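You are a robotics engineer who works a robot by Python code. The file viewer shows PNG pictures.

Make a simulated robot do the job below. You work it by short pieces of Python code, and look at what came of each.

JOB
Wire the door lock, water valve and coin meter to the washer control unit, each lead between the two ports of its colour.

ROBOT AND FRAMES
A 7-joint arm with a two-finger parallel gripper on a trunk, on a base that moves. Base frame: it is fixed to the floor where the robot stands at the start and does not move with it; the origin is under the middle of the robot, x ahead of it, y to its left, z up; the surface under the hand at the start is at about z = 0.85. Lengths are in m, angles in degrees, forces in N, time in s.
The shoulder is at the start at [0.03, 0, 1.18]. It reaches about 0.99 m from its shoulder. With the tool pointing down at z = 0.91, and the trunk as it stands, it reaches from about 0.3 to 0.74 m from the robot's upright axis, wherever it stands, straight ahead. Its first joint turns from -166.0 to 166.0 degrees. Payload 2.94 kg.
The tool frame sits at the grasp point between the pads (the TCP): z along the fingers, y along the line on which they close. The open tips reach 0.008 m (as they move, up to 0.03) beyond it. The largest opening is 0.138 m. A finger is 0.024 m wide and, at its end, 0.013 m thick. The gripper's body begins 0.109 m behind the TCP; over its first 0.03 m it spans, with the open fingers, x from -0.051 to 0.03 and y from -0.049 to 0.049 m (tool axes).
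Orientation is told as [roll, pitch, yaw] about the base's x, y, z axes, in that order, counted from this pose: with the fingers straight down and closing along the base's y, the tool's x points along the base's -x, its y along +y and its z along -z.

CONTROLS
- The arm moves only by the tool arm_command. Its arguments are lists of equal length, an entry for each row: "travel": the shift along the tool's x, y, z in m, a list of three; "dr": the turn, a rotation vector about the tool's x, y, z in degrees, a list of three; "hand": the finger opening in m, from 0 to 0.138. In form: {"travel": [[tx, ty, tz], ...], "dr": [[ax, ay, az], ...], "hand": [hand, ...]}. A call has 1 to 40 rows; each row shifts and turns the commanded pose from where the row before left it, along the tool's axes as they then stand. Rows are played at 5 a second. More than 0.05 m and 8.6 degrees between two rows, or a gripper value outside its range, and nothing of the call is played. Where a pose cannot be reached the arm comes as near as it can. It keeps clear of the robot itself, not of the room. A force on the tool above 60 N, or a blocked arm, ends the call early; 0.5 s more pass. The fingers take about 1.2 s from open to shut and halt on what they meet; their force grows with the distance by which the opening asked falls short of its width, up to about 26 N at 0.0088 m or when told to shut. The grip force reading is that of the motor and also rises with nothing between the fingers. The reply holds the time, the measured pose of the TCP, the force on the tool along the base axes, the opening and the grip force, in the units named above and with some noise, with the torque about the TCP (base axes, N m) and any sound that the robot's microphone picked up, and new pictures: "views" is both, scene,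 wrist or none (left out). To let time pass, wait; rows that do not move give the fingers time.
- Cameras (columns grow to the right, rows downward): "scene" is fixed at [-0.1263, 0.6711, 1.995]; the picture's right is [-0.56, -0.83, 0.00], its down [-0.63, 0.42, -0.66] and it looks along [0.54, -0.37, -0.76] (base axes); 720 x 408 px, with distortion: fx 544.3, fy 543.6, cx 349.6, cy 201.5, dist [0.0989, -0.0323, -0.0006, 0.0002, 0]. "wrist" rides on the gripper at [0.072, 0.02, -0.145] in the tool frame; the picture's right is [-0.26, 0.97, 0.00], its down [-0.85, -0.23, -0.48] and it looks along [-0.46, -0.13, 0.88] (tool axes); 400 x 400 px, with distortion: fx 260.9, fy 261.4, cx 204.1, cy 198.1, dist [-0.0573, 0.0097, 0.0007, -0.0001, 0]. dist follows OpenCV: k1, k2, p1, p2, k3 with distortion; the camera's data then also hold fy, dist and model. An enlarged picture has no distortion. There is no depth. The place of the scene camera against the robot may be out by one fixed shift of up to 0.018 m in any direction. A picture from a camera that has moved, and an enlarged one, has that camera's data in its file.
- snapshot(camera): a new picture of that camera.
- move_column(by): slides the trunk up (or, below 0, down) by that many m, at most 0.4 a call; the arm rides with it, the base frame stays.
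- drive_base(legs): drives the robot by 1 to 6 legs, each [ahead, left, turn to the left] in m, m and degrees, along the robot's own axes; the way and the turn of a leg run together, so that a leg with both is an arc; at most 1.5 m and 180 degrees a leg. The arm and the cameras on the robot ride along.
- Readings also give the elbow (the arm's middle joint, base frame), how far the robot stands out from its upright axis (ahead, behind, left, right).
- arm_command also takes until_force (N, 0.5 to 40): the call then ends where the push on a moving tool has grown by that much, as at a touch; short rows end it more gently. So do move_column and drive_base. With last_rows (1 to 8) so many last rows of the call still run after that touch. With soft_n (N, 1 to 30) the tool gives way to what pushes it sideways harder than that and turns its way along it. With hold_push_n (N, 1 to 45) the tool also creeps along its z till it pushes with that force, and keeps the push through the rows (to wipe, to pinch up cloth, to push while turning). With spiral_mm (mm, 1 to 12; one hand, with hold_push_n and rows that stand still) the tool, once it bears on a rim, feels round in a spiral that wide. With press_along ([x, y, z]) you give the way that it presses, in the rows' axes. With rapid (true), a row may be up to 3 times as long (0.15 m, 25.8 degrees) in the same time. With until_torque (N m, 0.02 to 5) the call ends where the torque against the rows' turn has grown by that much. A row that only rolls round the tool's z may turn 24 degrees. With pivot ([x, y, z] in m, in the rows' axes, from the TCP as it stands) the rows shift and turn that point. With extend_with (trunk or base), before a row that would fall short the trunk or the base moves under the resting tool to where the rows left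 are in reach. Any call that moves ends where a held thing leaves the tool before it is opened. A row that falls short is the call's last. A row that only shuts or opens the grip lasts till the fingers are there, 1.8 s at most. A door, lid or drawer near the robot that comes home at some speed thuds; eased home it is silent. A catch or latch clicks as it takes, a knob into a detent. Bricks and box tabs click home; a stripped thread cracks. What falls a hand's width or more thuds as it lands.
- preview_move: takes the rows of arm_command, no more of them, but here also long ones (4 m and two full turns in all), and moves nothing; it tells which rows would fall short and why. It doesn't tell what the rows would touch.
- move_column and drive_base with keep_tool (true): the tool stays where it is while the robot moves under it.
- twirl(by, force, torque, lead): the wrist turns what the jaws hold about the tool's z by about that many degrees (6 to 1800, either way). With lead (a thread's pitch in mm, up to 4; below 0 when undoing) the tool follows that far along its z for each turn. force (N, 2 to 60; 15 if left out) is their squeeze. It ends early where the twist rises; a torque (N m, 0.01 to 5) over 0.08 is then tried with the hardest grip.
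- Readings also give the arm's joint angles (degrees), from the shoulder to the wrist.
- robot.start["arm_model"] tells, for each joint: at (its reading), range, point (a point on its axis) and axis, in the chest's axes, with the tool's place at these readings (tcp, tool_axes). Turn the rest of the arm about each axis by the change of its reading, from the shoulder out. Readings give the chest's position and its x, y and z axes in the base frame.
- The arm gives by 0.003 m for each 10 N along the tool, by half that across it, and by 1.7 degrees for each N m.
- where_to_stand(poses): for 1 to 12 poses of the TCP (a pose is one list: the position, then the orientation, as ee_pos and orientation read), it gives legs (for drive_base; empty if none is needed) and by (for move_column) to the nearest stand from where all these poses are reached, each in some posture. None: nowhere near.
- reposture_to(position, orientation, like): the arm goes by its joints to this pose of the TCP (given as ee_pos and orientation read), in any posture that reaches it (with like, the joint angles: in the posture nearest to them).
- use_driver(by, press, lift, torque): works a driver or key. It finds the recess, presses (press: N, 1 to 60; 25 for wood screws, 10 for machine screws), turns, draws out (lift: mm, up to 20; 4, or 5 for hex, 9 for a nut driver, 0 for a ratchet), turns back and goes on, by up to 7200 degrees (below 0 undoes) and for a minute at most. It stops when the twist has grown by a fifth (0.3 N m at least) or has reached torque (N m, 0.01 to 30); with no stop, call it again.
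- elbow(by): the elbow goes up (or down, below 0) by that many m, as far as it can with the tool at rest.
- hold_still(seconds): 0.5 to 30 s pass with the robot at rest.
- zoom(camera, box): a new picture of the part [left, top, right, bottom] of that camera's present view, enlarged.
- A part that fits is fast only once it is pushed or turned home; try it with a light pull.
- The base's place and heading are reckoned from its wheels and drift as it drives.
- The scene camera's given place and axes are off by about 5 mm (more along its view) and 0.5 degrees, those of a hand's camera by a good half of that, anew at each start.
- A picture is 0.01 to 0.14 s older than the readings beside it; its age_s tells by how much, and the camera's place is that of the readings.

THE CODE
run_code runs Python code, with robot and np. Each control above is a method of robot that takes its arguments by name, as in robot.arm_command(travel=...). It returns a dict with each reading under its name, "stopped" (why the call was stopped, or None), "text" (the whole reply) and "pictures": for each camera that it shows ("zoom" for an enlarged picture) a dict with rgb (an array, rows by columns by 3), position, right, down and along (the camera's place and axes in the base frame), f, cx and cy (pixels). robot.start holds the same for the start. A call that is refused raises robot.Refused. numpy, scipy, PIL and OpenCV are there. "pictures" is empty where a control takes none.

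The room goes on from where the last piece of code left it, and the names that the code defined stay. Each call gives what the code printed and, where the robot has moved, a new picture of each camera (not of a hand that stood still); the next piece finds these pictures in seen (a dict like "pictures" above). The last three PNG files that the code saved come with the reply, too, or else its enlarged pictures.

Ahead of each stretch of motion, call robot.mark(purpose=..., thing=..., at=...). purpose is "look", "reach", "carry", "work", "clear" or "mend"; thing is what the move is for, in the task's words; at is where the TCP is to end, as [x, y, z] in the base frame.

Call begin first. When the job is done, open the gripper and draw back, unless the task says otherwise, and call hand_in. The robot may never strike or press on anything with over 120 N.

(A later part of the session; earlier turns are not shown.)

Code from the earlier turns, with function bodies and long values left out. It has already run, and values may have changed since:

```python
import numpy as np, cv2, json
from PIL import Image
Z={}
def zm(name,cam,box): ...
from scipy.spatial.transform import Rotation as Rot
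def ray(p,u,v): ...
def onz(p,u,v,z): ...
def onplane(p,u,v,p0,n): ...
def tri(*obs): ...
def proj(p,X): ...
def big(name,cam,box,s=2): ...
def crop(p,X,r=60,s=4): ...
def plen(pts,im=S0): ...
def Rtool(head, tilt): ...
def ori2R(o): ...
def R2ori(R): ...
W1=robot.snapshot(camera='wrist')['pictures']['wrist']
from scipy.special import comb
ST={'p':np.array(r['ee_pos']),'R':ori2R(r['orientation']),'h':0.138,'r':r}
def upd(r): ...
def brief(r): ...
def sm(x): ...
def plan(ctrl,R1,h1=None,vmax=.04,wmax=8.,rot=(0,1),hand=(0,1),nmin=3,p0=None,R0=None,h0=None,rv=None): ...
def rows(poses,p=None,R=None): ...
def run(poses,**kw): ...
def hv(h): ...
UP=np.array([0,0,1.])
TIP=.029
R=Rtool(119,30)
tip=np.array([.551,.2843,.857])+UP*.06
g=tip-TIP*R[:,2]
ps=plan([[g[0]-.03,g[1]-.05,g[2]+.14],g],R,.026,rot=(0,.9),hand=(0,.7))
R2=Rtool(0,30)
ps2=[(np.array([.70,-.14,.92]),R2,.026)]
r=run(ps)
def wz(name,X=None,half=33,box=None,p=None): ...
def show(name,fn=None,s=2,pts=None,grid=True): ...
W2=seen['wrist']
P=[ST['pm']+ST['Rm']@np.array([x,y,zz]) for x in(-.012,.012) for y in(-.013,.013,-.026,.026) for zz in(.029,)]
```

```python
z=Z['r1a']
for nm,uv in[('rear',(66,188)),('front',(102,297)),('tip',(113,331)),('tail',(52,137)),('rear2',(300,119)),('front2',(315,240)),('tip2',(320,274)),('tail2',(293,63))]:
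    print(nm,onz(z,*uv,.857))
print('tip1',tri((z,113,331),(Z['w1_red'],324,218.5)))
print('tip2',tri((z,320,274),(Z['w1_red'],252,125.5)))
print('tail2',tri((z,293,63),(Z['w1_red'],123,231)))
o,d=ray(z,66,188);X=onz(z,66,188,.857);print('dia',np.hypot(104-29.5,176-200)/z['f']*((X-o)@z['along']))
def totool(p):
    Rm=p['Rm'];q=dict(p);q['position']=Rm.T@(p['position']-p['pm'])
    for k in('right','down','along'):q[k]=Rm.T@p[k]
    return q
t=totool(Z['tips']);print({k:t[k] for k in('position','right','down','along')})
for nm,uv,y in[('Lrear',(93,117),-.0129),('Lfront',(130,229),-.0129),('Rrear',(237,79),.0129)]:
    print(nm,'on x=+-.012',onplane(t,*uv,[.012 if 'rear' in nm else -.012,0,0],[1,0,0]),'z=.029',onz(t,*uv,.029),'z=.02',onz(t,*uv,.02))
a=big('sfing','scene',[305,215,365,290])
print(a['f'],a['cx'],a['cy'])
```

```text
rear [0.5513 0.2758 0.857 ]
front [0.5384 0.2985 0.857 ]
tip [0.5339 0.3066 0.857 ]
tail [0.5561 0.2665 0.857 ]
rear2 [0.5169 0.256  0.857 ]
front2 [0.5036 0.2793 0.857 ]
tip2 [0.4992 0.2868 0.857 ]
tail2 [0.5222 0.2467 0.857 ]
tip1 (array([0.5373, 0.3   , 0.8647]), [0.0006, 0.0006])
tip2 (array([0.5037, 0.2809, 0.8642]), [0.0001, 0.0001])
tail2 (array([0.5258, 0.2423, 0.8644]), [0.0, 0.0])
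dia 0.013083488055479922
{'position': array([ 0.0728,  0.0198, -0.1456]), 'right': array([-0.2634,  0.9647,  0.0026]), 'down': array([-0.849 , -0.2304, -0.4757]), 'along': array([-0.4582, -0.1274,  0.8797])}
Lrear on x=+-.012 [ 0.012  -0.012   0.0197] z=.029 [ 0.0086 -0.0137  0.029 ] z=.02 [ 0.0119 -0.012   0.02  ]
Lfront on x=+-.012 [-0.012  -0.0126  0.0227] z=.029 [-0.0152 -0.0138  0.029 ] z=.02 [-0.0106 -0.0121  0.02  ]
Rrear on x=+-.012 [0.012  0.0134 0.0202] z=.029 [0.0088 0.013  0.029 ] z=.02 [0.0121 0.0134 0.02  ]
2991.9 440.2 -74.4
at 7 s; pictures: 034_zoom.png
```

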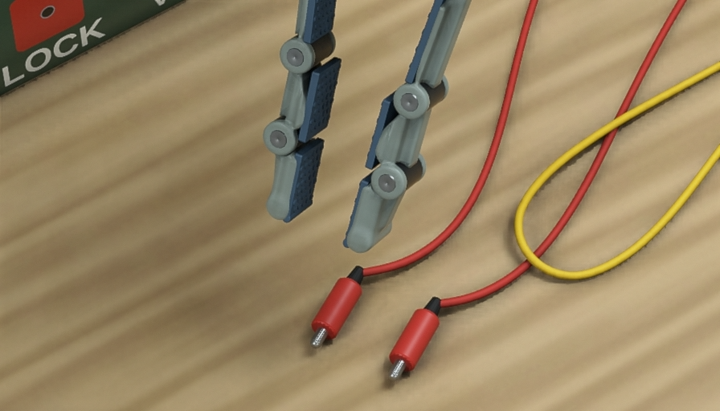

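```python
q=Z['w1_red'];q['pm']=np.array([0.4018, 0.0649, 1.2083]);q['Rm']=ori2R([0,-.2,-.1]);t1=totool(q)
print(onz(t1,132,262,.008),onplane(t1,132,262,[0,.069,0],[0,1,0]))
q=dict(W1);q['pm']=np.array([0.4018, 0.0649, 1.2083]);q['Rm']=ori2R([0,-.2,-.1]);t2=totool(q)
im=cv2.resize(W1['rgb'][180:280,50:150],None,fx=8,fy=8,interpolation=cv2.INTER_CUBIC)
for x in(-.012,.012):
    u,v=proj(t2,[x,-.069,.008])[0];cv2.drawMarker(im,(int((u-50+.5)*8),int((v-180+.5)*8)),(0,255,0),0,12,1)
im2=cv2.resize(W1['rgb'][130:230,290:390],None,fx=8,fy=8,interpolation=cv2.INTER_CUBIC)
for x in(-.012,.012):
    u,v=proj(t2,[x,.069,.008])[0];cv2.drawMarker(im2,(int((u-290+.5)*8),int((v-130+.5)*8)),(0,255,0),0,12,1)
Image.fromarray(np.hstack([im,im2])).save('open.png')
```

```text
[0.0071 0.0697 0.008 ] [0.008  0.069  0.0058]
at 7 s; pictures: open.png
```

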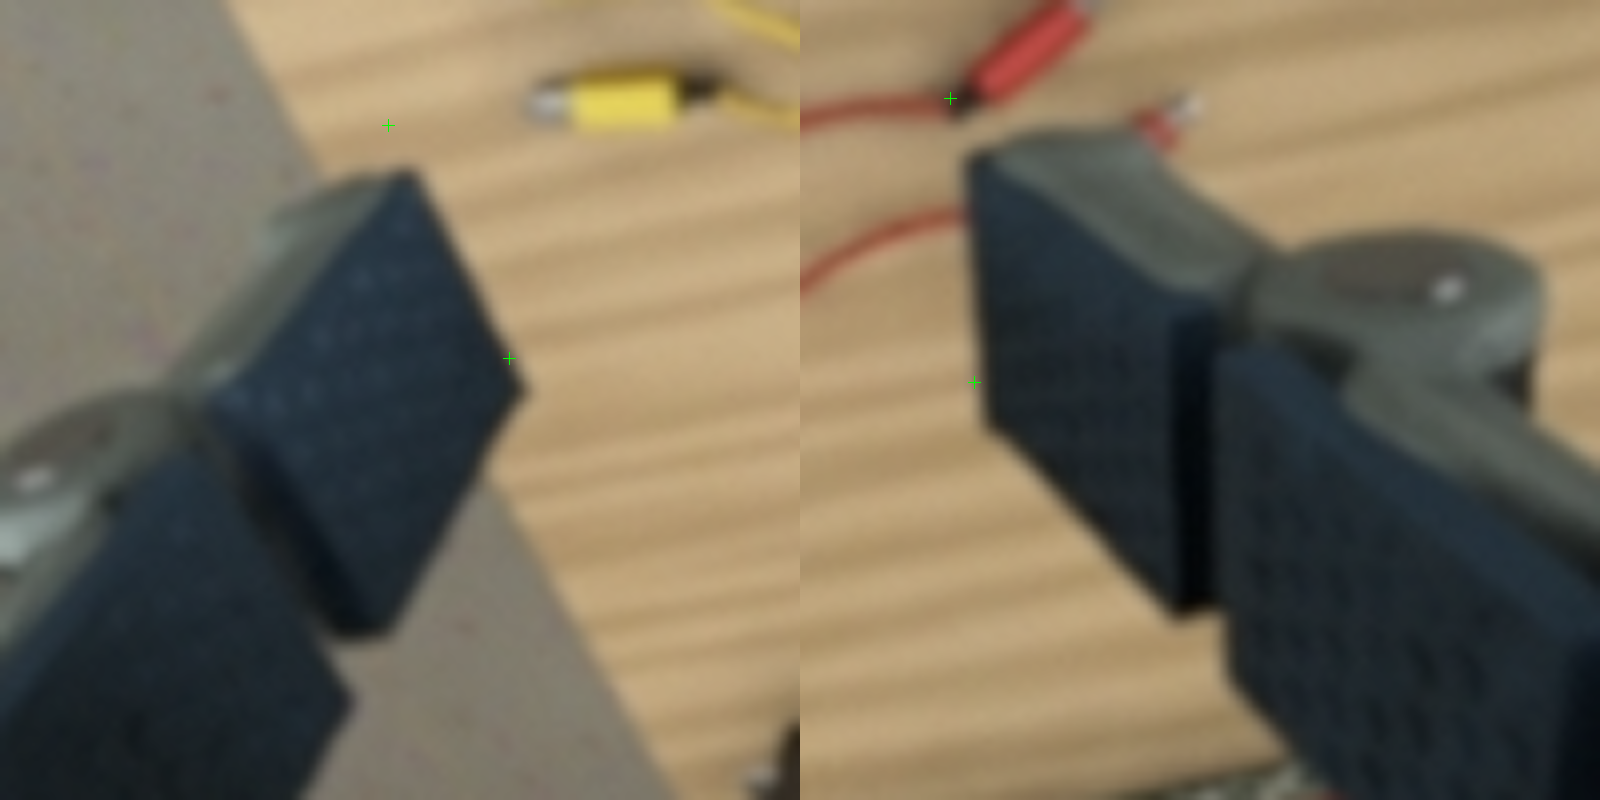

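```python
from scipy.optimize import least_squares
for k in('w_dev','w_yel','w_corner','wy'):Z[k]['pm']=np.array([0.4026,-0.157,1.2094]);Z[k]['Rm']=ori2R([0,-.2,0]);Z[k]['pre']=True
for k in('w1_dev','w1_cu','w1_red'):Z[k]['pm']=np.array([0.4018, 0.0649, 1.2083]);Z[k]['Rm']=ori2R([0,-.2,-.1])
W1['pm']=Z['w1_dev']['pm'];W1['Rm']=Z['w1_dev']['Rm'];Z['W1']=W1
HE=np.zeros(6)
def cor(p,he=None):
    he=HE if he is None else he
    q=dict(p);Rm=p['Rm'];q['position']=p['position']+Rm@he[:3];Q=Rot.from_rotvec(Rm@he[3:]).as_matrix()
    for k in('right','down','along'):q[k]=Q@p[k]
    return q
def rres(p,uv,X):
    o,d=ray(p,*uv);e=(X-o)-d*((X-o)@d);return e
OBS={'tip1':[('r1a',113,331),('w1_red',324,218.5)],'tip2':[('r1a',320,274),('w1_red',252,125.5)],'tail2':[('r1a',293,63),('w1_red',123,231)]}
FING=[('W1',50+410/8-.5,180+168/8-.5,[.0115,-.069,.008]),('W1',50+530/8-.5,180+390/8-.5,[-.0115,-.069,.008]),('W1',290+163/8-.5,130+155/8-.5,[.0115,.069,.008]),('W1',290+187/8-.5,130+428/8-.5,[-.0115,.069,.008]),
('tips',93,116,[.0115,-.0129,.029]),('tips',130,229,[-.0115,-.0129,.029]),('tips',237,78,[.0115,.0129,.029])]
def fit():
    names=list(OBS);X0=np.array([tri(*[(Z[k],u,v) for k,u,v in OBS[n]])[0] for n in names])
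    def f(x):
        he=x[:6];e=[he[:3]/.003,he[3:]/np.radians(.3)]
        for i,n in enumerate(names):
            for k,u,v in OBS[n]:e.append(rres(cor(Z[k],he),(u,v),x[6+3*i:9+3*i])/(.0015 if k.startswith('w1') else .0007))
        for k,u,v,X in FING:e.append(rres(totool(cor(Z[k],he)),(u,v),np.array(X))/.001)
        return np.concatenate(e)
    s=least_squares(f,np.r_[np.zeros(6),X0.ravel()],x_scale=.001)
    return s.x[:6],dict(zip(names,s.x[6:].reshape(-1,3))),s
HE,PT,s=fit();print(HE[:3]*1e3,np.degrees(HE[3:]),PT,s.cost)
z=cor(Z['r1a'])
for zz in(.857,.861):
    A=onz(z,66,188,zz);B=onz(z,102,297,zz);T=onz(z,113,331,zz);L=onz(z,52,137,zz);print(zz,(A+B)/2,np.degrees(np.arctan2(*(T-L)[1::-1])),np.linalg.norm(A-B))
```

```text
[2.9252 0.1633 1.    ] [ 0.1057  0.0728 -0.0357] {'tip1': array([0.5363, 0.3023, 0.8571]), 'tip2': array([0.5021, 0.2827, 0.857 ]), 'tail2': array([0.5246, 0.2435, 0.8567])} 3.0559336755442392
0.857 [0.5471 0.2833 0.857 ] 118.99040732013151 0.02570065654588015
0.861 [0.5485 0.2799 0.861 ] 118.9904073201315 0.025096507282601297
at 7 s; pictures: none, as the robot has not moved
```

```python
R=Rtool(119,30);c=np.array([.5471,.2833,.857])-.001*hv(119)
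g=c-TIP*R[:,2];print(g)
off=ST['pm']-ST['p'];off[2]=-.0014
ps=plan([g-off+UP*.035,g-off+UP*.007],R,vmax=.025)
r=run(ps)
wz('r1b',X=c,half=35);show(cor(Z['r1b']),'r1b.png',pts=[PT['tip1'],c+.014*hv(119),c-.012*hv(119)])
```

```text
[0.5546 0.2697 0.8821]
{'t': 8.2, 'stopped': None, 'ee_pos': [0.554, 0.2688, 0.8907], 'orientation': [0.1, -30.3, 119.1], 'force': [0.5, 0.9, 0.3], 'ft_torque': [0.02, -0.04, -0.01], 'gripper_width': 0.0258, 'finger_force': 0.1, 'joint angles': [-0.4, 57.8, -12.1, 77.2, 36.4, 70.4, -147.1]}
["joints allow a turn about the tool's z of: [330.0, -80.0]"]
err mm [-0.3443 -0.4614  0.1853] deg [0.2203 0.2213 0.1502]
at 8 s; pictures: scene, wrist, r1b.png
```

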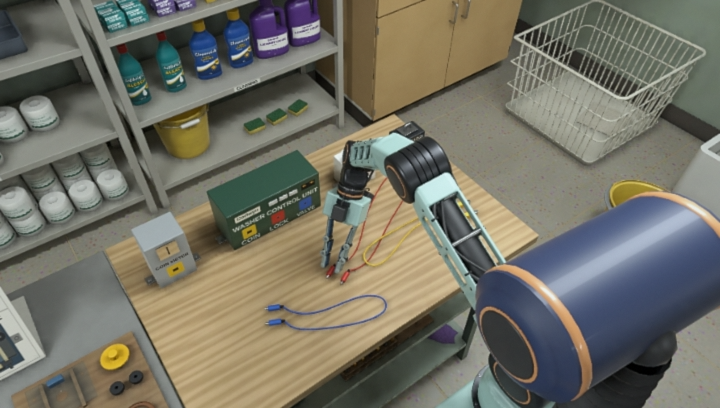

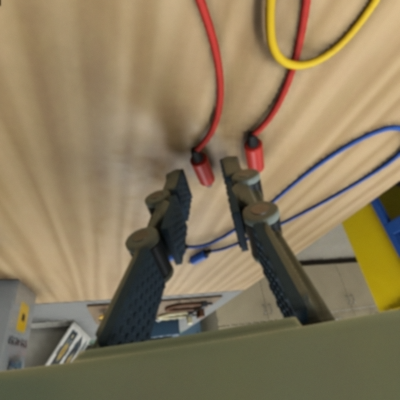

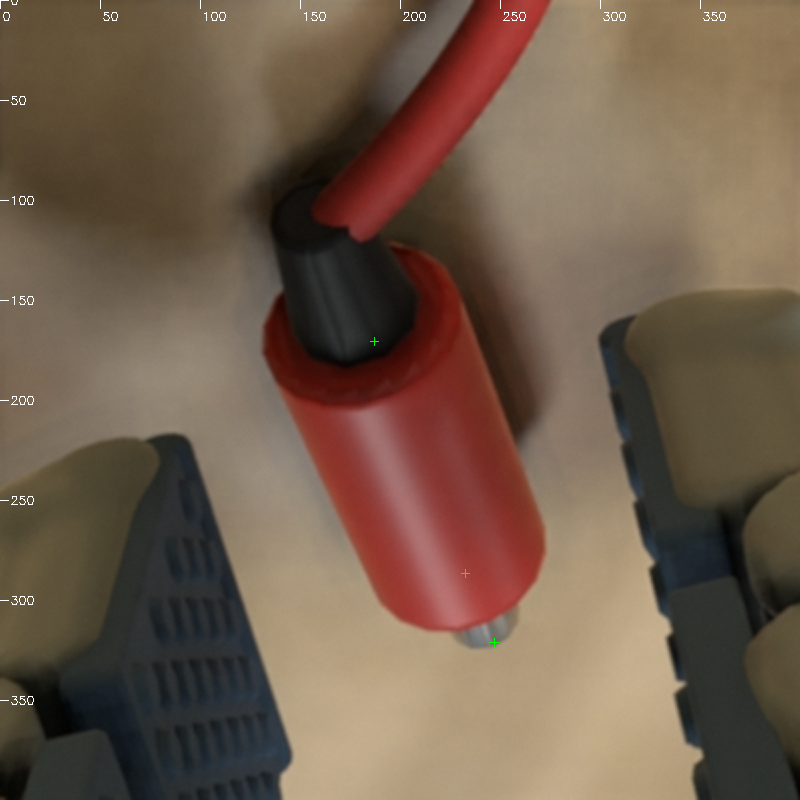

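```python
L=[]
for i in range(6):
    s=robot.snapshot(camera='wrist');p=s['pictures']['wrist'];L.append(np.r_[p['position'],p['along']])
print(s.keys(),s['text']);print(np.array(L))
print(Z['r1b']['position'],seen['wrist']['position'],r['pictures'].keys())
print(r['text'])
```

```text
dict_keys(['stopped', 'text', 'taken', 'pictures']) taken
[[ 0.6029  0.1421  0.9782 -0.2989  0.795  -0.5279]
 [ 0.6029  0.1421  0.9782 -0.2989  0.795  -0.5279]
 [ 0.6029  0.1421  0.9782 -0.2989  0.795  -0.5279]
 [ 0.6029  0.1421  0.9782 -0.2989  0.795  -0.5279]
 [ 0.6029  0.1421  0.9782 -0.2989  0.795  -0.5279]
 [ 0.6029  0.1421  0.9782 -0.2989  0.795  -0.5279]]
[0.6029 0.1421 0.9782] [0.6029 0.1421 0.9782] dict_keys([])
t: 8.2
ee_pos: [0.554, 0.2688, 0.8907]
orientation: [0.1, -30.3, 119.1]
force: [0.5, 0.9, 0.3]
ft_torque: [0.02, -0.04, -0.01]
gripper_width: 0.0258
finger_force: 0.1
joint angles: [-0.4, 57.8, -12.1, 77.2, 36.4, 70.4, -147.1]
elbow: [0.3522, 0.2167, 1.3434]
joints allow a turn about the tool's z of: [330.0, -80.0]
trunk travel left (down, up): [-0.4, 0.054]
robot x, y, heading: [-0.0014, 0.2209, 0.1]
stands out: [0.676, 0.283, 0.283, 0.283]
chest position: [-0.0004, 0.2241, 1.1789]
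chest axes: [[1.0, -0.0025, 0.0], [0.0025, 1.0, 0.0001], [0.0, -0.0001, 1.0]]
at 8 s; pictures: none, as the robot has not moved
```

```python
def camR(p):
    M=np.stack([p['right'],p['down'],p['along']],1);U,_,V=np.linalg.svd(M);return U@V
for k in('w_dev','w1_dev','r1a','r1b'):
    t=totool(Z[k]);print(k,t['position'],t['right'],t['down'],t['along'])
a,b=cor(Z['r1a']),cor(Z['r1b'])
print('tail',tri((a,52,137),(b,160,108)))
print('rear',tri((a,66,188),(b,182,162.5)))
print('front',tri((a,102,297),(b,230,279)))
print('tip',tri((a,113,329),(b,242,309)))
```

```text
w_dev [ 0.0693  0.0211 -0.143 ] [-0.2625  0.9649 -0.0001] [-0.849  -0.2311 -0.4753] [-0.4586 -0.1247  0.8798]
w1_dev [ 0.0705  0.02   -0.1444] [-0.2619  0.9651 -0.0001] [-0.8499 -0.2308 -0.4736] [-0.4571 -0.124   0.8807]
r1a [ 0.0728  0.0198 -0.1456] [-0.2634  0.9647  0.0026] [-0.849  -0.2304 -0.4757] [-0.4582 -0.1274  0.8797]
r1b [ 0.072   0.0191 -0.1434] [-0.2642  0.9644  0.0012] [-0.8483 -0.2317 -0.4761] [-0.4589 -0.127   0.8794]
tail (array([0.5573, 0.2661, 0.8526]), [0.0004, 0.0004])
rear (array([0.5522, 0.2757, 0.8524]), [0.0002, 0.0002])
front (array([0.5395, 0.2977, 0.8534]), [0.0002, 0.0002])
tip (array([0.5345, 0.3071, 0.8515]), [0.0003, 0.0003])
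at 8 s; pictures: none, as the robot has not moved
```

```python
def fk(r):
    m=robot.start['arm_model'];q=np.radians(np.array(r['joint angles'])-m['at'])
    Rr=np.eye(3);t=np.zeros(3)
    for i in range(7):
        Q=Rot.from_rotvec(np.array(m['axis'][i])/np.linalg.norm(m['axis'][i])*q[i]).as_matrix();pt=np.array(m['point'][i])
        t=t+Rr@(pt-Q@pt);Rr=Rr@Q
    return Rr@np.array(m['tcp'])+t,Rr@np.array(m['tool_axes']).T
LOG=[]
def log(r): LOG.append((ST['p'].copy(),ST['R'].copy(),r))
print('fk',fk(r)[0]+[0,.224,1.179])
p0=ST['p'].copy();R=ST['R']
d=.0008*hv(119)+.0005*hv(209)
ps=[(p0+d*min(1,(i+1)/2)-UP*z,R,.026) for i,z in enumerate([.003,.005,.0065,.008,.0095,.011,.0125,.014])]
ps.append((ps[-1][0]+UP*.0015,R,.026))
r=run(ps,until_force=2,last_rows=1)
print('fk',fk(r)[0]+[0,.224,1.179])
```

```text
fk [0.5538 0.271  0.8907]
{'t': 10.7, 'stopped': None, 'ee_pos': [0.5534, 0.2692, 0.8834], 'orientation': [0.1, -30.2, 119.1], 'force': [0.4, 0.9, 0.2], 'ft_torque': [-0.01, 0.01, -0.01], 'gripper_width': 0.0258, 'finger_force': 0.1, 'joint angles': [-1.1, 58.8, -13.3, 77.1, 37.6, 70.1, -148.2]}
["joints allow a turn about the tool's z of: [330.0, -80.0]", 'a touch in row 8; it went on from row 9']
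err mm [-0.1191 -0.5187  5.3853] deg [0.1328 0.1727 0.1502]
fk [0.5534 0.2702 0.882 ]
at 11 s; pictures: scene, wrist
```

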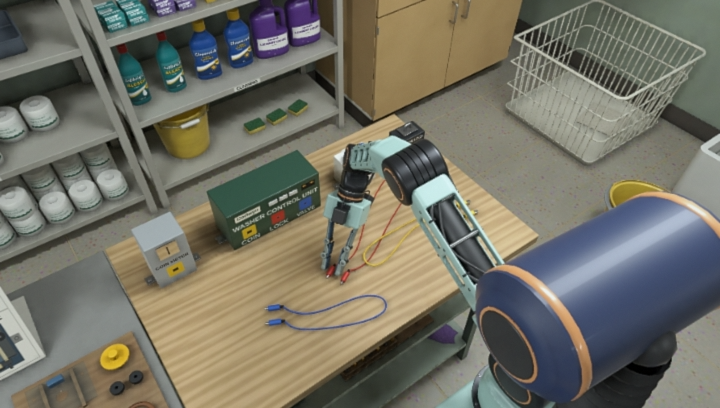

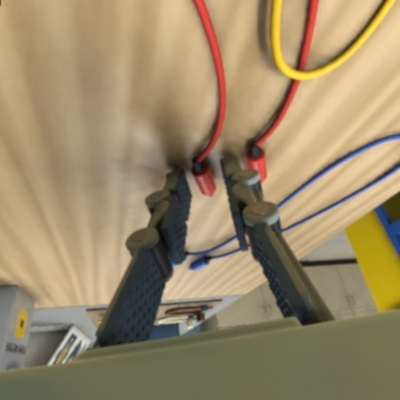

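```python
BOX=[170,142,240,212]
wz('r1c',box=BOX)
print(totool(Z['r1c'])['position'],Z['r1c']['position'])
show('r1c')
```

```text
[ 0.0733  0.0193 -0.1435] [0.6027 0.1415 0.9706]
at 11 s; pictures: r1c.png
```

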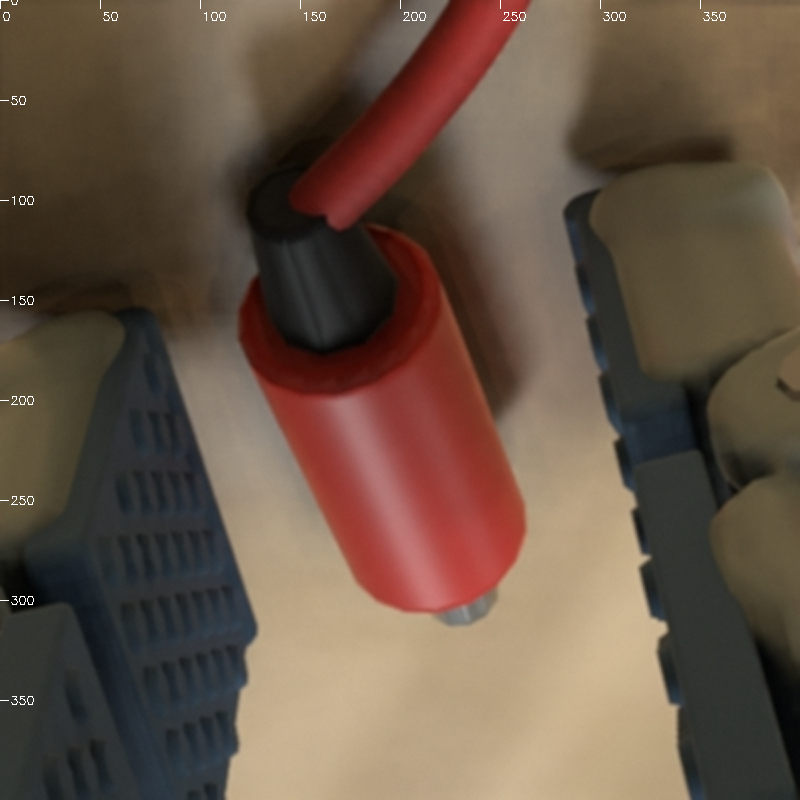

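```python
CR=np.array([[-0.2632,0.9647,0.0008],[-0.8490,-0.2311,-0.4752],[-0.4583,-0.1258,0.8798]]).T
U,_,V=np.linalg.svd(CR);CR=U@V
CP=np.array([.072,.020,-.1447])
def tcam(z,he=None):
    he=HE if he is None else he
    q=dict(z);Q=Rot.from_rotvec(he[3:]).as_matrix()@CR
    q['position']=CP+he[:3];q['right'],q['down'],q['along']=Q.T;return q
UPT=np.array([-.5,0,-.8660254]);FWT=np.array([-.8660254,0,.5]);YT=np.array([0,1.,0])
MID=np.array([0,0,TIP])
def auy(X): X=np.array(X)-MID;return np.array([X@FWT,X@YT,X@UPT])*1e3
t=tcam(Z['r1c'])
for hgt in(0,-.001,-.002):
    print(hgt,[auy(onplane(t,*uv,MID+hgt*UPT,UPT)) for uv in[(171,154),(213,268),(148,103),(233,298)]])
X=onplane(t,171,154,MID-.001*UPT,UPT);print('dia',np.hypot(220-120,141-166)/t['f']*((X-t['position'])@t['along']))
for uv,X in[((74,155),[.012,-.013,.029]),((129,317),[-.012,-.013,.029]),((282,101),[.012,.013,.029])]:print(auy(onz(t,*uv,.029)),auy(X))
```

```text
0 [array([-12.916 ,  -0.6344,   0.    ]), array([12.6991, -1.2183,  0.    ]), array([-22.8529,  -0.865 ,   0.    ]), array([21.0306, -0.2275,  0.    ])]
-0.001 [array([-11.6821,  -0.82  ,  -1.    ]), array([14.1615, -1.4091, -1.    ]), array([-21.7076,  -1.0526,  -1.    ]), array([22.5673, -0.4094, -1.    ])]
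-0.002 [array([-10.4482,  -1.0055,  -2.    ]), array([15.6239, -1.5998, -2.    ]), array([-20.5623,  -1.2402,  -2.    ]), array([24.104 , -0.5913, -2.    ])]
dia 0.01246538640560274
[-10.1673 -13.1438  -5.8701] [-10.3923 -13.      -6.    ]
[ 10.4102 -13.0048   6.0103] [ 10.3923 -13.       6.    ]
[-10.2598  13.5323  -5.9235] [-10.3923  13.      -6.    ]
at 11 s; pictures: none, as the robot has not moved
```

```python
ST['p']=np.array([.5535,.2694,.8825])
r=run([(ST['p'],ST['R'],0.0)])
wz('r1d',box=BOX);show('r1d')
if 0.008<r['gripper_width']<0.016:
    R=Rtool(.9,30);m=np.array([.695,-.085,.93]);g=m-TIP*R[:,2]
    robot.mark(purpose='carry',thing='red lead, first plug to the door lock',at=[0.73,-0.14,0.917])
    p0=ST['p']
    ps=plan([p0+[0,0,.11],[.66,.12,.99],g],R,0.,vmax=.035,wmax=7.5,rot=(.08,.95))
    print(len(ps),robot.preview_move(**rows(ps))['text'])
    r=run(ps)
```

```text
{'t': 11.5, 'stopped': None, 'ee_pos': [0.5534, 0.2692, 0.8834], 'orientation': [0.1, -30.2, 119.1], 'force': [-0.6, 0.0, -0.3], 'ft_torque': [0.02, 0.01, 0.0], 'gripper_width': 0.0127, 'finger_force': 26.2, 'joint angles': [-1.1, 58.8, -13.3, 77.1, 37.6, 70.1, -148.2]}
['mean force: [-0.14, 0.02, 0.05]', "joints allow a turn about the tool's z of: [330.0, -80.0]"]
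err mm [-0.1 -0.2  0.9] deg [0.1328 0.1727 0.1502]
20 every row is in reach
{'t': 16.0, 'stopped': None, 'ee_pos': [0.6813, -0.0863, 0.9531], 'orientation': [0.0, -30.2, 0.9], 'force': [-0.4, -0.2, -0.5], 'ft_torque': [-0.02, -0.01, 0.02], 'gripper_width': 0.0127, 'finger_force': 25.7, 'joint angles': [11.3, 56.7, -34.0, 75.8, 68.8, 43.6, -75.2]}
["joints allow a turn about the tool's z of: [250.0, -170.0]"]
err mm [ 0.7982 -1.0722 -2.0147] deg [ 0.0031 -0.2     0.    ]
at 16 s; pictures: scene, wrist, r1d.png
```

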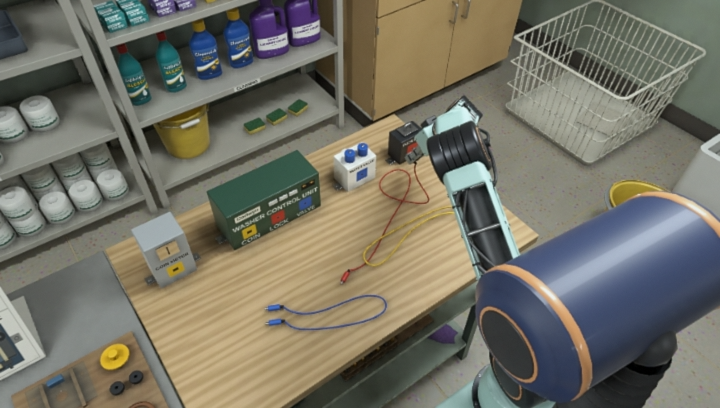

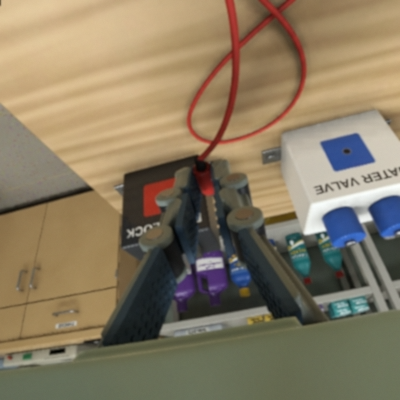

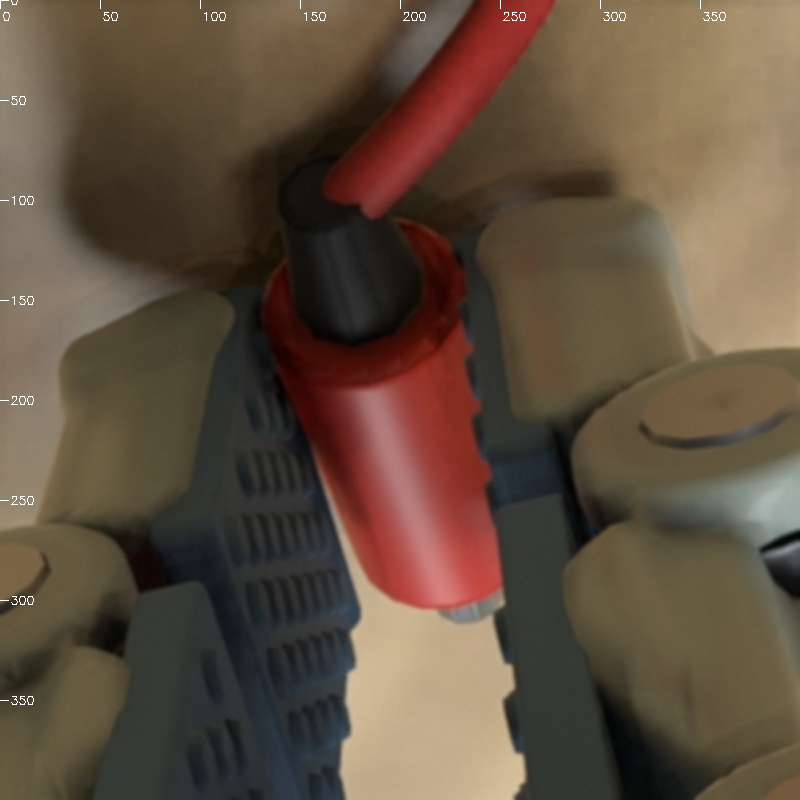

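```python
wz('r1e',box=BOX);wz('lk1',box=[112,150,212,255]);wz('vl1',box=[305,115,395,205])
show('r1e');show(cor(Z['lk1']),'lk1.png',pts=[[.758,-.14,.892]]);show(cor(Z['vl1']),'vl1.png',pts=[[.755,.045,.894]])
print(Z['lk1']['position'],totool(Z['lk1'])['position'],fk(r)[0]+[0,.224,1.179])
```

```text
[ 0.5466 -0.0691  1.0442] [ 0.0703  0.0193 -0.1463] [ 0.6823 -0.085   0.9538]
at 16 s; pictures: r1e.png, lk1.png, vl1.png
```

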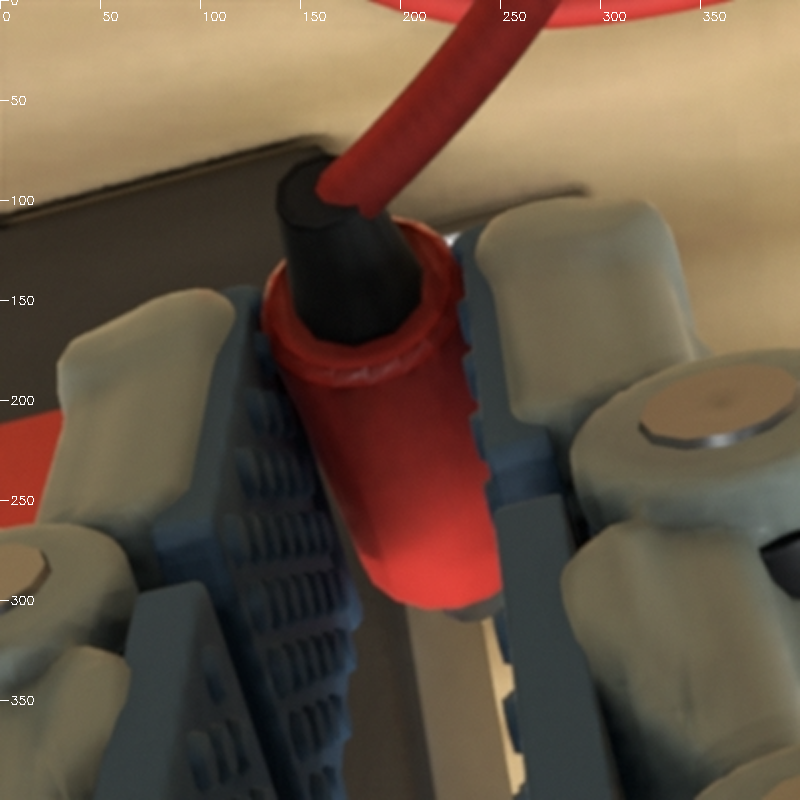

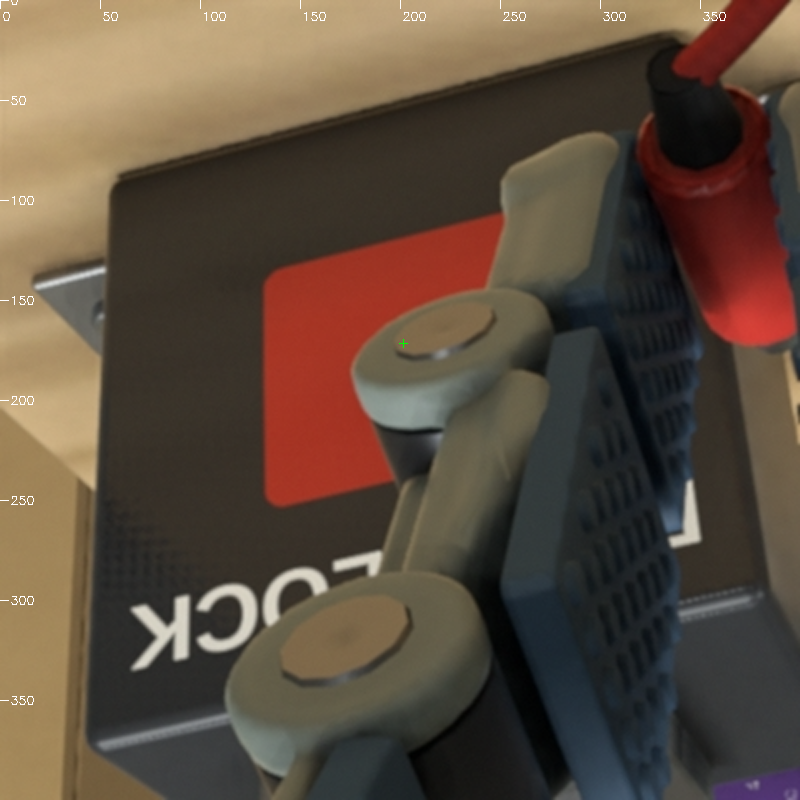

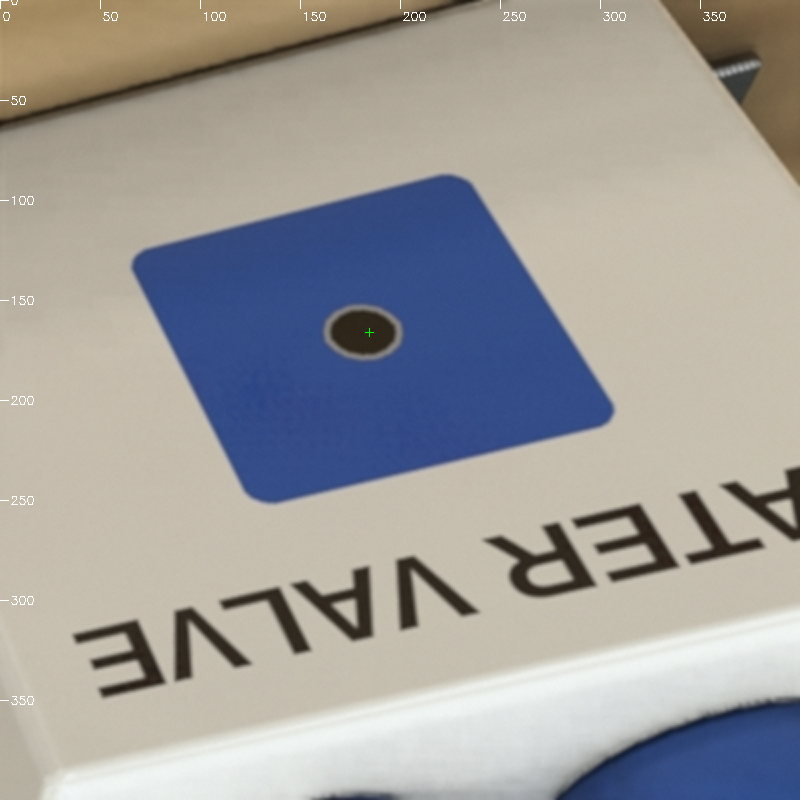

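```python
def score(rgb,col):
    a=rgb.astype(float);r_,g_,b_=a[...,0],a[...,1],a[...,2]
    return {'red':r_-g_,'blue':b_-r_,'yel':g_-b_}[col]
def contour(z,col,seed,up=4,inner=False,frac=.5):
    s=cv2.GaussianBlur(score(z['rgb'],col),(0,0),.7);u,v=map(int,seed)
    fg=np.median(s[max(0,v-2):v+3,max(0,u-2):u+3])
    m=(s>fg*.6).astype(np.uint8);n,l=cv2.connectedComponents(m);m=(l==l[v,u]).astype(np.uint8)
    ring=(cv2.dilate(m,np.ones((11,11)))-cv2.dilate(m,np.ones((7,7))))>0
    bg=np.median(s[ring]);fg=np.median(s[cv2.erode(m,np.ones((5,5)))>0])
    S=cv2.resize(s,None,fx=up,fy=up,interpolation=cv2.INTER_CUBIC)
    m=(S>bg+(fg-bg)*frac).astype(np.uint8);n,l=cv2.connectedComponents(m);m=(l==l[v*up,u*up]).astype(np.uint8)
    cs,h=cv2.findContours(m,cv2.RETR_CCOMP,cv2.CHAIN_APPROX_NONE)
    outer=max([c for c,k in zip(cs,h[0]) if k[3]<0],key=len)[:,0]
    inn=[c for c,k in zip(cs,h[0]) if k[3]>=0]
    f=lambda c:(c+.5)/up-.5
    o=f(outer)[::3];H,W=s.shape;o=o[(o[:,0]>2)&(o[:,1]>2)&(o[:,0]<W-3)&(o[:,1]<H-3)]
    if inner: return o,(f(max(inn,key=len)[:,0]) if inn else None)
    return o
def bp(p,uv,c,n):
    d=p['along']+((uv[:,0]-p['cx'])/p['f'])[:,None]*p['right']+((uv[:,1]-p['cy'])/p['f'])[:,None]*p['down']
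    return p['position']+d*(((c-p['position'])@n)/(d@n))[:,None]
def sdf(p,uv,c,yaw,w,h,rad=.003,roll=0):
    n=hv(yaw);X=bp(p,uv,c,n)-c;a=X@hv(yaw+90);b=X[:,2]
    a,b=a*np.cos(roll)+b*np.sin(roll),-a*np.sin(roll)+b*np.cos(roll)
    q=np.stack([abs(a)-w/2+rad,abs(b)-h/2+rad],1)
    return np.linalg.norm(np.maximum(q,0),axis=1)+np.minimum(q.max(1),0)-rad
cv,ci=contour(Z['vl1'],'blue',(150,200),inner=True);p=cor(Z['vl1'])
s=least_squares(lambda x:sdf(p,cv,np.array([.755,x[0],x[1]]),x[2],x[3],x[4],x[5],x[6])*1e3,[.045,.894,.9,.038,.038,.003,0],x_scale=[.001,.001,1,.001,.001,.001,.01]);print(s.x,np.std(s.fun))
X=bp(p,ci,np.array([.755,.045,.894]),hv(.9));print('hole',(X.max(0)+X.min(0))/2,X.max(0)-X.min(0))
print('valve port',tri((p,181.5,166),(cor(Z['w1_dev']),272,166)))
print('valve bottom edge on z=.85',onz(p,0,62,.85),onz(p,225,2,.85))
q=cor(Z['lk1']);print('lock bottom edge',onz(q,60,88,.85),onz(q,335,16,.85))
cl=contour(Z['lk1'],'red',(150,200));Z['lk1']['c']=cl
for S_ in(.037,.038,.039,.04):
    s=least_squares(lambda x:sdf(q,cl,x,.9,S_,S_)*1e3,[.758,-.14,.892],x_scale=.001,loss='cauchy',f_scale=.15)
    s2=least_squares(lambda x:sdf(p,cv,x,.9,S_,S_)*1e3,[.755,.045,.894],x_scale=.001)
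    print(S_,s.x,np.mean(abs(s.fun)<.2),s2.x,np.std(s2.fun))
```

```text
[0.0442 0.8939 0.96   0.038  0.0378 0.0028 0.0014] 0.022345614136274228
hole [0.755  0.0445 0.8937] [0.0001 0.0081 0.008 ]
valve port (array([0.7535, 0.0443, 0.894 ]), [0.0009, 0.0009])
valve bottom edge on z=.85 [0.7558 0.0192 0.85  ] [0.7546 0.0728 0.85  ]
lock bottom edge [ 0.759  -0.1828  0.85  ] [ 0.7577 -0.0974  0.85  ]
0.037 [ 0.7512 -0.1387  0.8984] 0.6359143327841845 [0.7498 0.0414 0.8976] 0.053158791603307054
0.038 [ 0.7568 -0.1406  0.8945] 0.6359143327841845 [0.7554 0.0444 0.8937] 0.05114445174180945
0.039 [ 0.7624 -0.1425  0.8906] 0.6359143327841845 [0.7609 0.0474 0.8897] 0.05018505284849945
0.04 [ 0.768  -0.1444  0.8867] 0.6359143327841845 [0.7665 0.0504 0.8858] 0.050298885666889705
at 16 s; pictures: none, as the robot has not moved
```

```python
def pj(p,X):
    X=X-p['position'];d=X@p['along'];return np.stack([p['cx']+p['f']*(X@p['right'])/d,p['cy']+p['f']*(X@p['down'])/d],1)
def polyd(poly,uv):
    A=poly;B=np.roll(poly,-1,0);E=B-A;n=np.stack([E[:,1],-E[:,0]],1);n/=np.linalg.norm(n,axis=1)[:,None]+1e-12
    if ((poly.mean(0)-A[0])@n[0])>0:n=-n
    return ((uv[:,None,:]-A[None])*n[None]).sum(2).max(1)
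from scipy.spatial import ConvexHull
def cylpoly(p,c,ax,rad,L,ch=.0006):
    ax=ax/np.linalg.norm(ax);e1=np.cross(ax,[.1,.2,.9]);e1/=np.linalg.norm(e1);e2=np.cross(ax,e1);t=np.linspace(0,2*np.pi,48,endpoint=False)
    ring=np.cos(t)[:,None]*e1+np.sin(t)[:,None]*e2
    X=np.vstack([c+s*ax*(L/2-a)+ring*(rad-b) for s in(-1,1) for a,b in((0,ch),(ch,0))]);q=pj(p,X)
    return q[ConvexHull(q).vertices]
def overlay(z,fn,polys=(),pts=(),s=2):
    im=cv2.resize(z['rgb'],None,fx=s,fy=s,interpolation=cv2.INTER_CUBIC).copy()
    for q in polys:cv2.polylines(im,[np.round(((q+.5)*s-.5)*16).astype(np.int32)],True,(0,255,0),1,cv2.LINE_AA,4)
    for u,v in pts:cv2.circle(im,(int(round((u+.5)*s-.5)),int(round((v+.5)*s-.5))),1,(255,255,0),-1)
    Image.fromarray(im).save(fn)
def ratio(rgb,col):
    a=rgb.astype(float)+4;r_,g_,b_=a[...,0],a[...,1],a[...,2]
    return {'red':(r_-g_)/(r_+g_),'blue':(b_-r_)/(b_+r_),'yel':(g_-b_)/(g_+b_)}[col]
def contour2(z,col,seed,thr,up=4):
    S=cv2.resize(cv2.GaussianBlur(ratio(z['rgb'],col),(0,0),.7),None,fx=up,fy=up,interpolation=cv2.INTER_CUBIC)
    m=(S>thr).astype(np.uint8);n,l=cv2.connectedComponents(m);m=(l==l[int(seed[1]*up),int(seed[0]*up)]).astype(np.uint8)
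    cs,h=cv2.findContours(m,cv2.RETR_EXTERNAL,cv2.CHAIN_APPROX_NONE);return ((max(cs,key=len)[:,0]+.5)/up-.5)[::4]
for k,seed in(('r1a',(95,260)),('r1b',(230,250)),('r1c',(215,250))):
    c_=contour2(Z[k],'red',seed,.3);Z[k]['c']=c_;p=cor(Z[k])
    s=least_squares(lambda x:polyd(cylpoly(p,np.array([x[0],x[1],.8565]),hv(x[2]),x[3],x[4]),c_),[.547,.283,119,.0065,.026],x_scale=[.001,.001,1,.001,.001],loss='cauchy',f_scale=1.)
    print(k,s.x,np.mean(abs(s.fun)<1),p['f'])
overlay(Z['r1c'],'a.png',[cylpoly(p,np.array([*s.x[:2],.8565]),hv(s.x[2]),*s.x[3:])],c_[::3])
RAD,LEN=s.x[3:]
def heldfit(name,col,seed,thr,rad=None,u=None,fn='b.png'):
    t=tcam(Z[name]);c_=contour2(Z[name],col,seed,thr)
    def mk(x):
        ax=FWT*np.cos(x[3])+UPT*np.sin(x[3])+YT*x[4];return MID+x[0]*FWT+x[1]*YT+x[2]*UPT,ax
    def f(x): return np.r_[polyd(cylpoly(t,*mk(x),RAD,LEN),c_),[(x[2]-u)*1e5] if u is not None else []]
    s=least_squares(f,[.001,0,-.001 if u is None else u,0,0],x_scale=[.001,.001,.001,.02,.02],loss='cauchy',f_scale=1.)
    overlay(Z[name],fn,[cylpoly(t,*mk(s.x),RAD,LEN)],c_[::3]);print(name,'a,y,u mm',s.x[:3]*1e3,'pitch,yaw',np.degrees(s.x[3:]),np.mean(abs(s.fun)<1))
    return mk(s.x)
heldfit('r1c','red',(215,250),.3,fn='c.png');heldfit('r1d','red',(215,250),.3,fn='c.png');heldfit('r1e','red',(215,250),.3,u=-.001);heldfit('r1e','red',(215,250),.3)
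```

```text
r1a [  0.547    0.2835 119.6785   0.0062   0.0271] 0.8088578088578089 1274.8
r1b [  0.5481   0.2821 119.5194   0.006    0.0271] 0.6624087591240876 1484.1
r1c [  0.5482   0.282  119.8731   0.006    0.0272] 0.6842105263157895 1486.0
r1c a,y,u mm [-0.2217 -0.753  -0.0923] pitch,yaw [-0.2325  0.7024] 0.6823956442831216
r1d a,y,u mm [-65.132   16.8868  49.4366] pitch,yaw [ 49.7635 -13.2864] 0.2942477876106195
r1e a,y,u mm [ 1.055   0.1435 -0.9996] pitch,yaw [ 0.9045 -0.7855] 0.3567567567567568
r1e a,y,u mm [11.8816 -1.6881 -8.8517] pitch,yaw [6.0118 0.699 ] 0.3231046931407942
at 16 s; pictures: a.png, c.png, b.png
```

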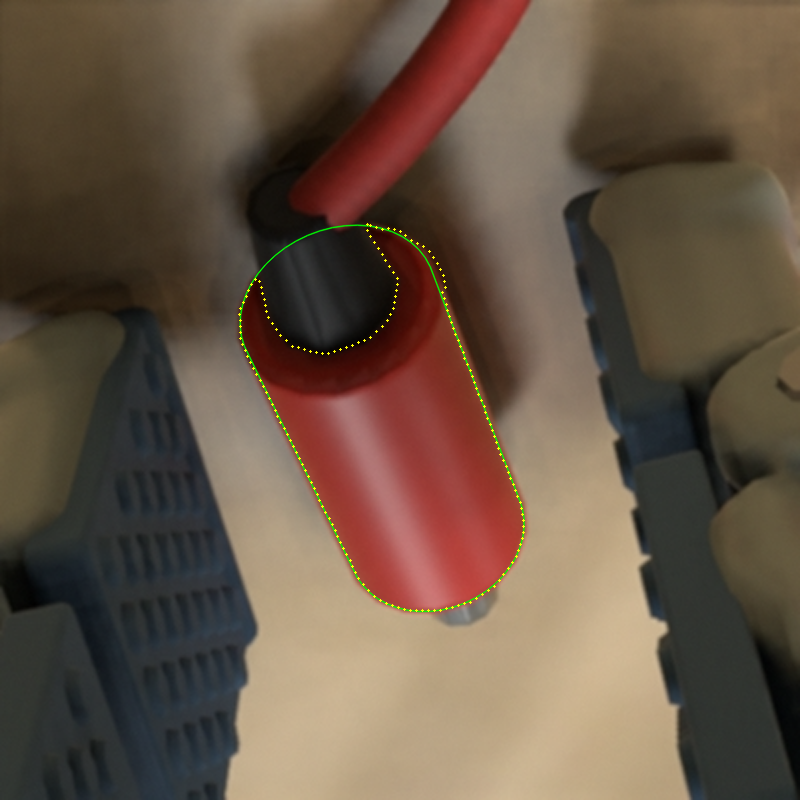

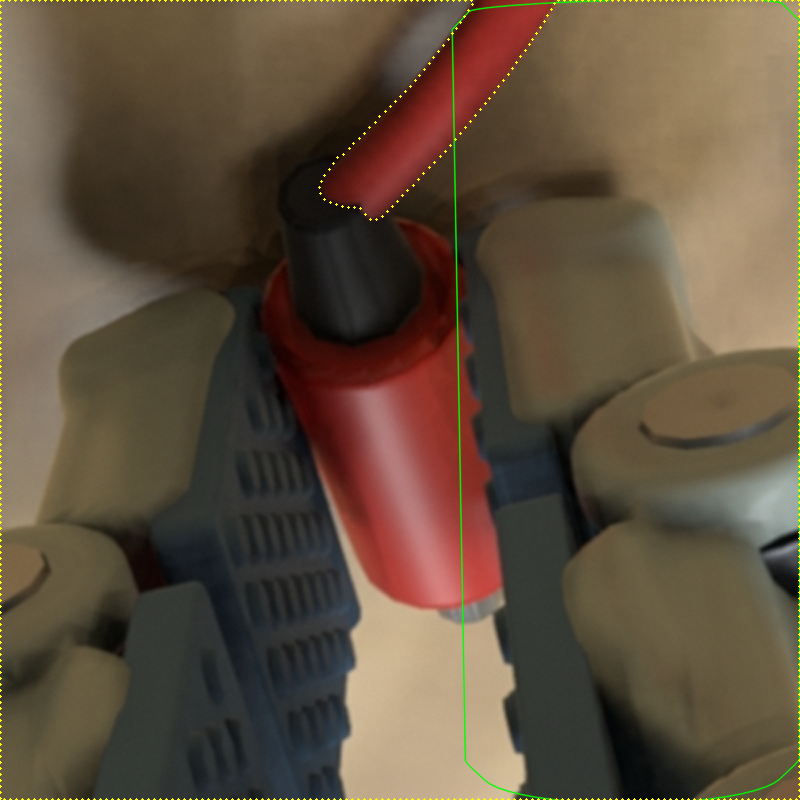

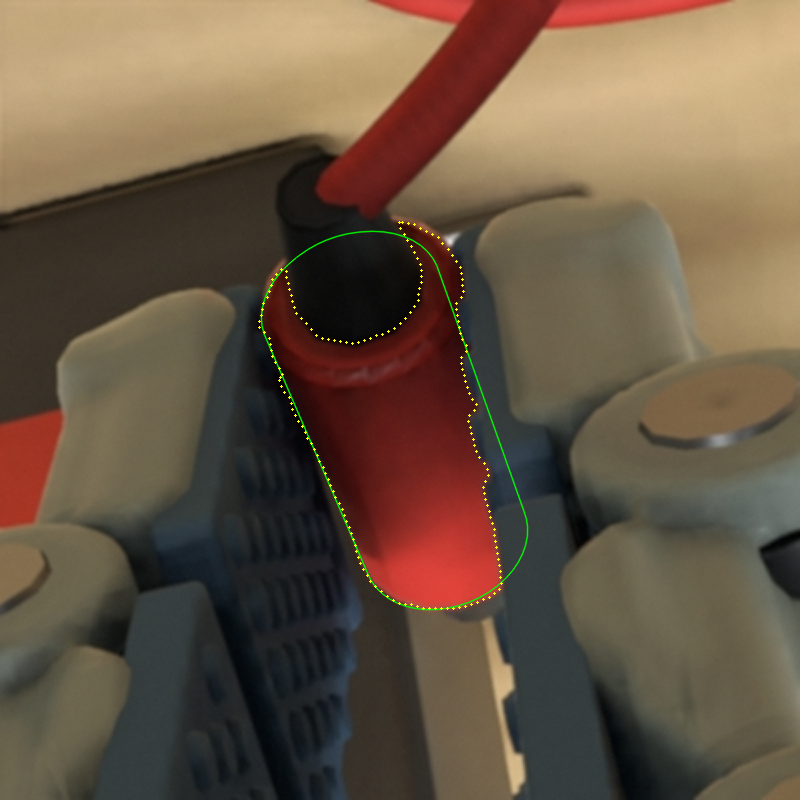

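```python
def handcam(z,p=None,R=None):
    # camera in the frame of the commanded hand pose (free of reading noise)
    p=ST['p'] if p is None else p;R=ST['R'] if R is None else R
    t=tcam(z);q=dict(t);q['position']=p+R@t['position']
    for k in('right','down','along'):q[k]=R@t[k]
    return q
t=tcam(Z['r1e']);print('pin',auy(onplane(t,235,296,MID-.0005*UPT,UPT)),'tail',auy(onplane(t,158,96,MID-.0005*UPT,UPT)))
Rtrue=Rtool(.9,30.15)
q=handcam(Z['lk1'],R=Rtrue)
s=least_squares(lambda x:sdf(q,cl,x,.95,.038,.038,.0028)*1e3,[.757,-.14,.895],x_scale=.001,loss='cauchy',f_scale=.1);PORT=s.x;print('port',PORT,np.mean(abs(s.fun)<.1))
q2=handcam(Z['vl1'],R=Rtrue)
s=least_squares(lambda x:sdf(q2,cv,x[:3],x[3],.038,.038,.0028,x[4])*1e3,[.755,.045,.895,1,0],x_scale=[.001,.001,.001,1,.01]);print('valve',s.x,np.std(s.fun))
print(ST['p'],ST['pm'])
```

```text
pin [21.421   0.0502 -0.5   ] tail [-23.0148   0.4254  -0.5   ]
port [ 0.7549 -0.1391  0.8943] 0.6309719934102141
valve [0.754  0.0459 0.8929 1.1171 0.0019] 0.025371089690241842
[ 0.6805 -0.0852  0.9551] [ 0.6813 -0.0863  0.9531]
at 16 s; pictures: none, as the robot has not moved
```

```python
HD=1.0
def goal(port,gap,a=.024,u=-.0005,y=0,R=None):
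    R=Rtool(HD,30) if R is None else R
    return np.array(port)-gap*hv(HD)-R@(MID+a*FWT+u*UPT+y*YT)
R=Rtool(HD,30);g=goal(PORT,.005)
ps=plan([goal(PORT,.032),g],R,0.,vmax=.02)
r=run(ps)
wz('lk2',box=[130,120,280,270]);show(handcam(Z['lk2'],R=Rtool(HD,30.15)),'lk2.png',pts=[PORT]+[PORT+hv(91)*a+UP*b for a in(-.019,.019) for b in(-.019,.019)])
```

```text
{'t': 17.7, 'stopped': None, 'ee_pos': [0.7112, -0.1396, 0.9215], 'orientation': [0.0, -30.2, 0.9], 'force': [1.0, -0.2, 0.0], 'ft_torque': [0.01, 0.02, -0.03], 'gripper_width': 0.0127, 'finger_force': 25.9, 'joint angles': [18.6, 68.0, -33.6, 57.4, 66.8, 47.9, -69.4]}
["joints allow a turn about the tool's z of: [240.0, -110.0]"]
err mm [-0.204   0.2724  1.5754] deg [ 0.0033 -0.2    -0.1   ]
at 18 s; pictures: scene, wrist, lk2.png
```

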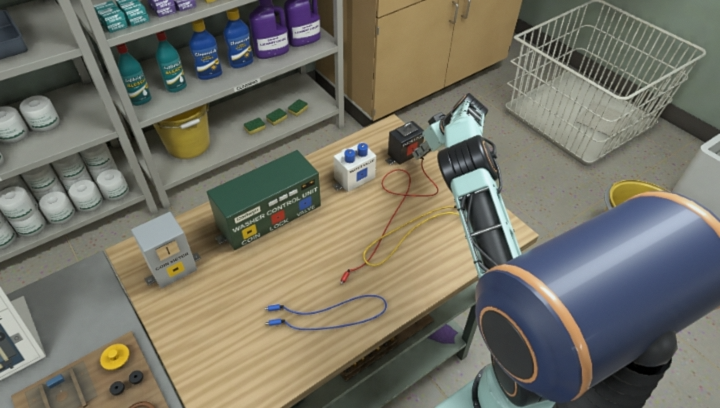

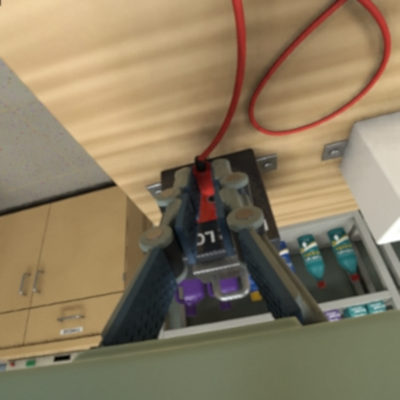

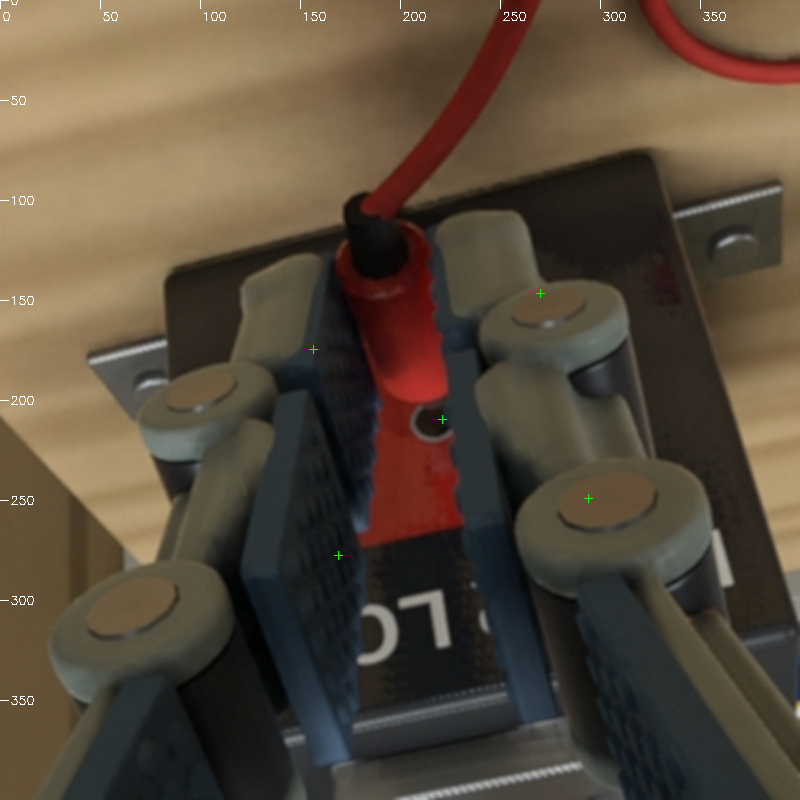

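```python
HB=[178,165,238,225]
wz('lk3',box=HB)
def ringpts(c,rad,yaw=1.):
    t=np.linspace(0,2*np.pi,40,endpoint=False);return c+rad*(np.cos(t)[:,None]*hv(yaw+90)+np.sin(t)[:,None]*UP)
q=handcam(Z['lk3'],R=Rtool(HD,30.15))
overlay(Z['lk3'],'a.png',[pj(q,ringpts(PORT,.004))]);show('lk3')
print(q['f'],pj(q,PORT[None]))
```

```text
1736.9 [[233.1849 222.9242]]
at 18 s; pictures: a.png, lk3.png
```

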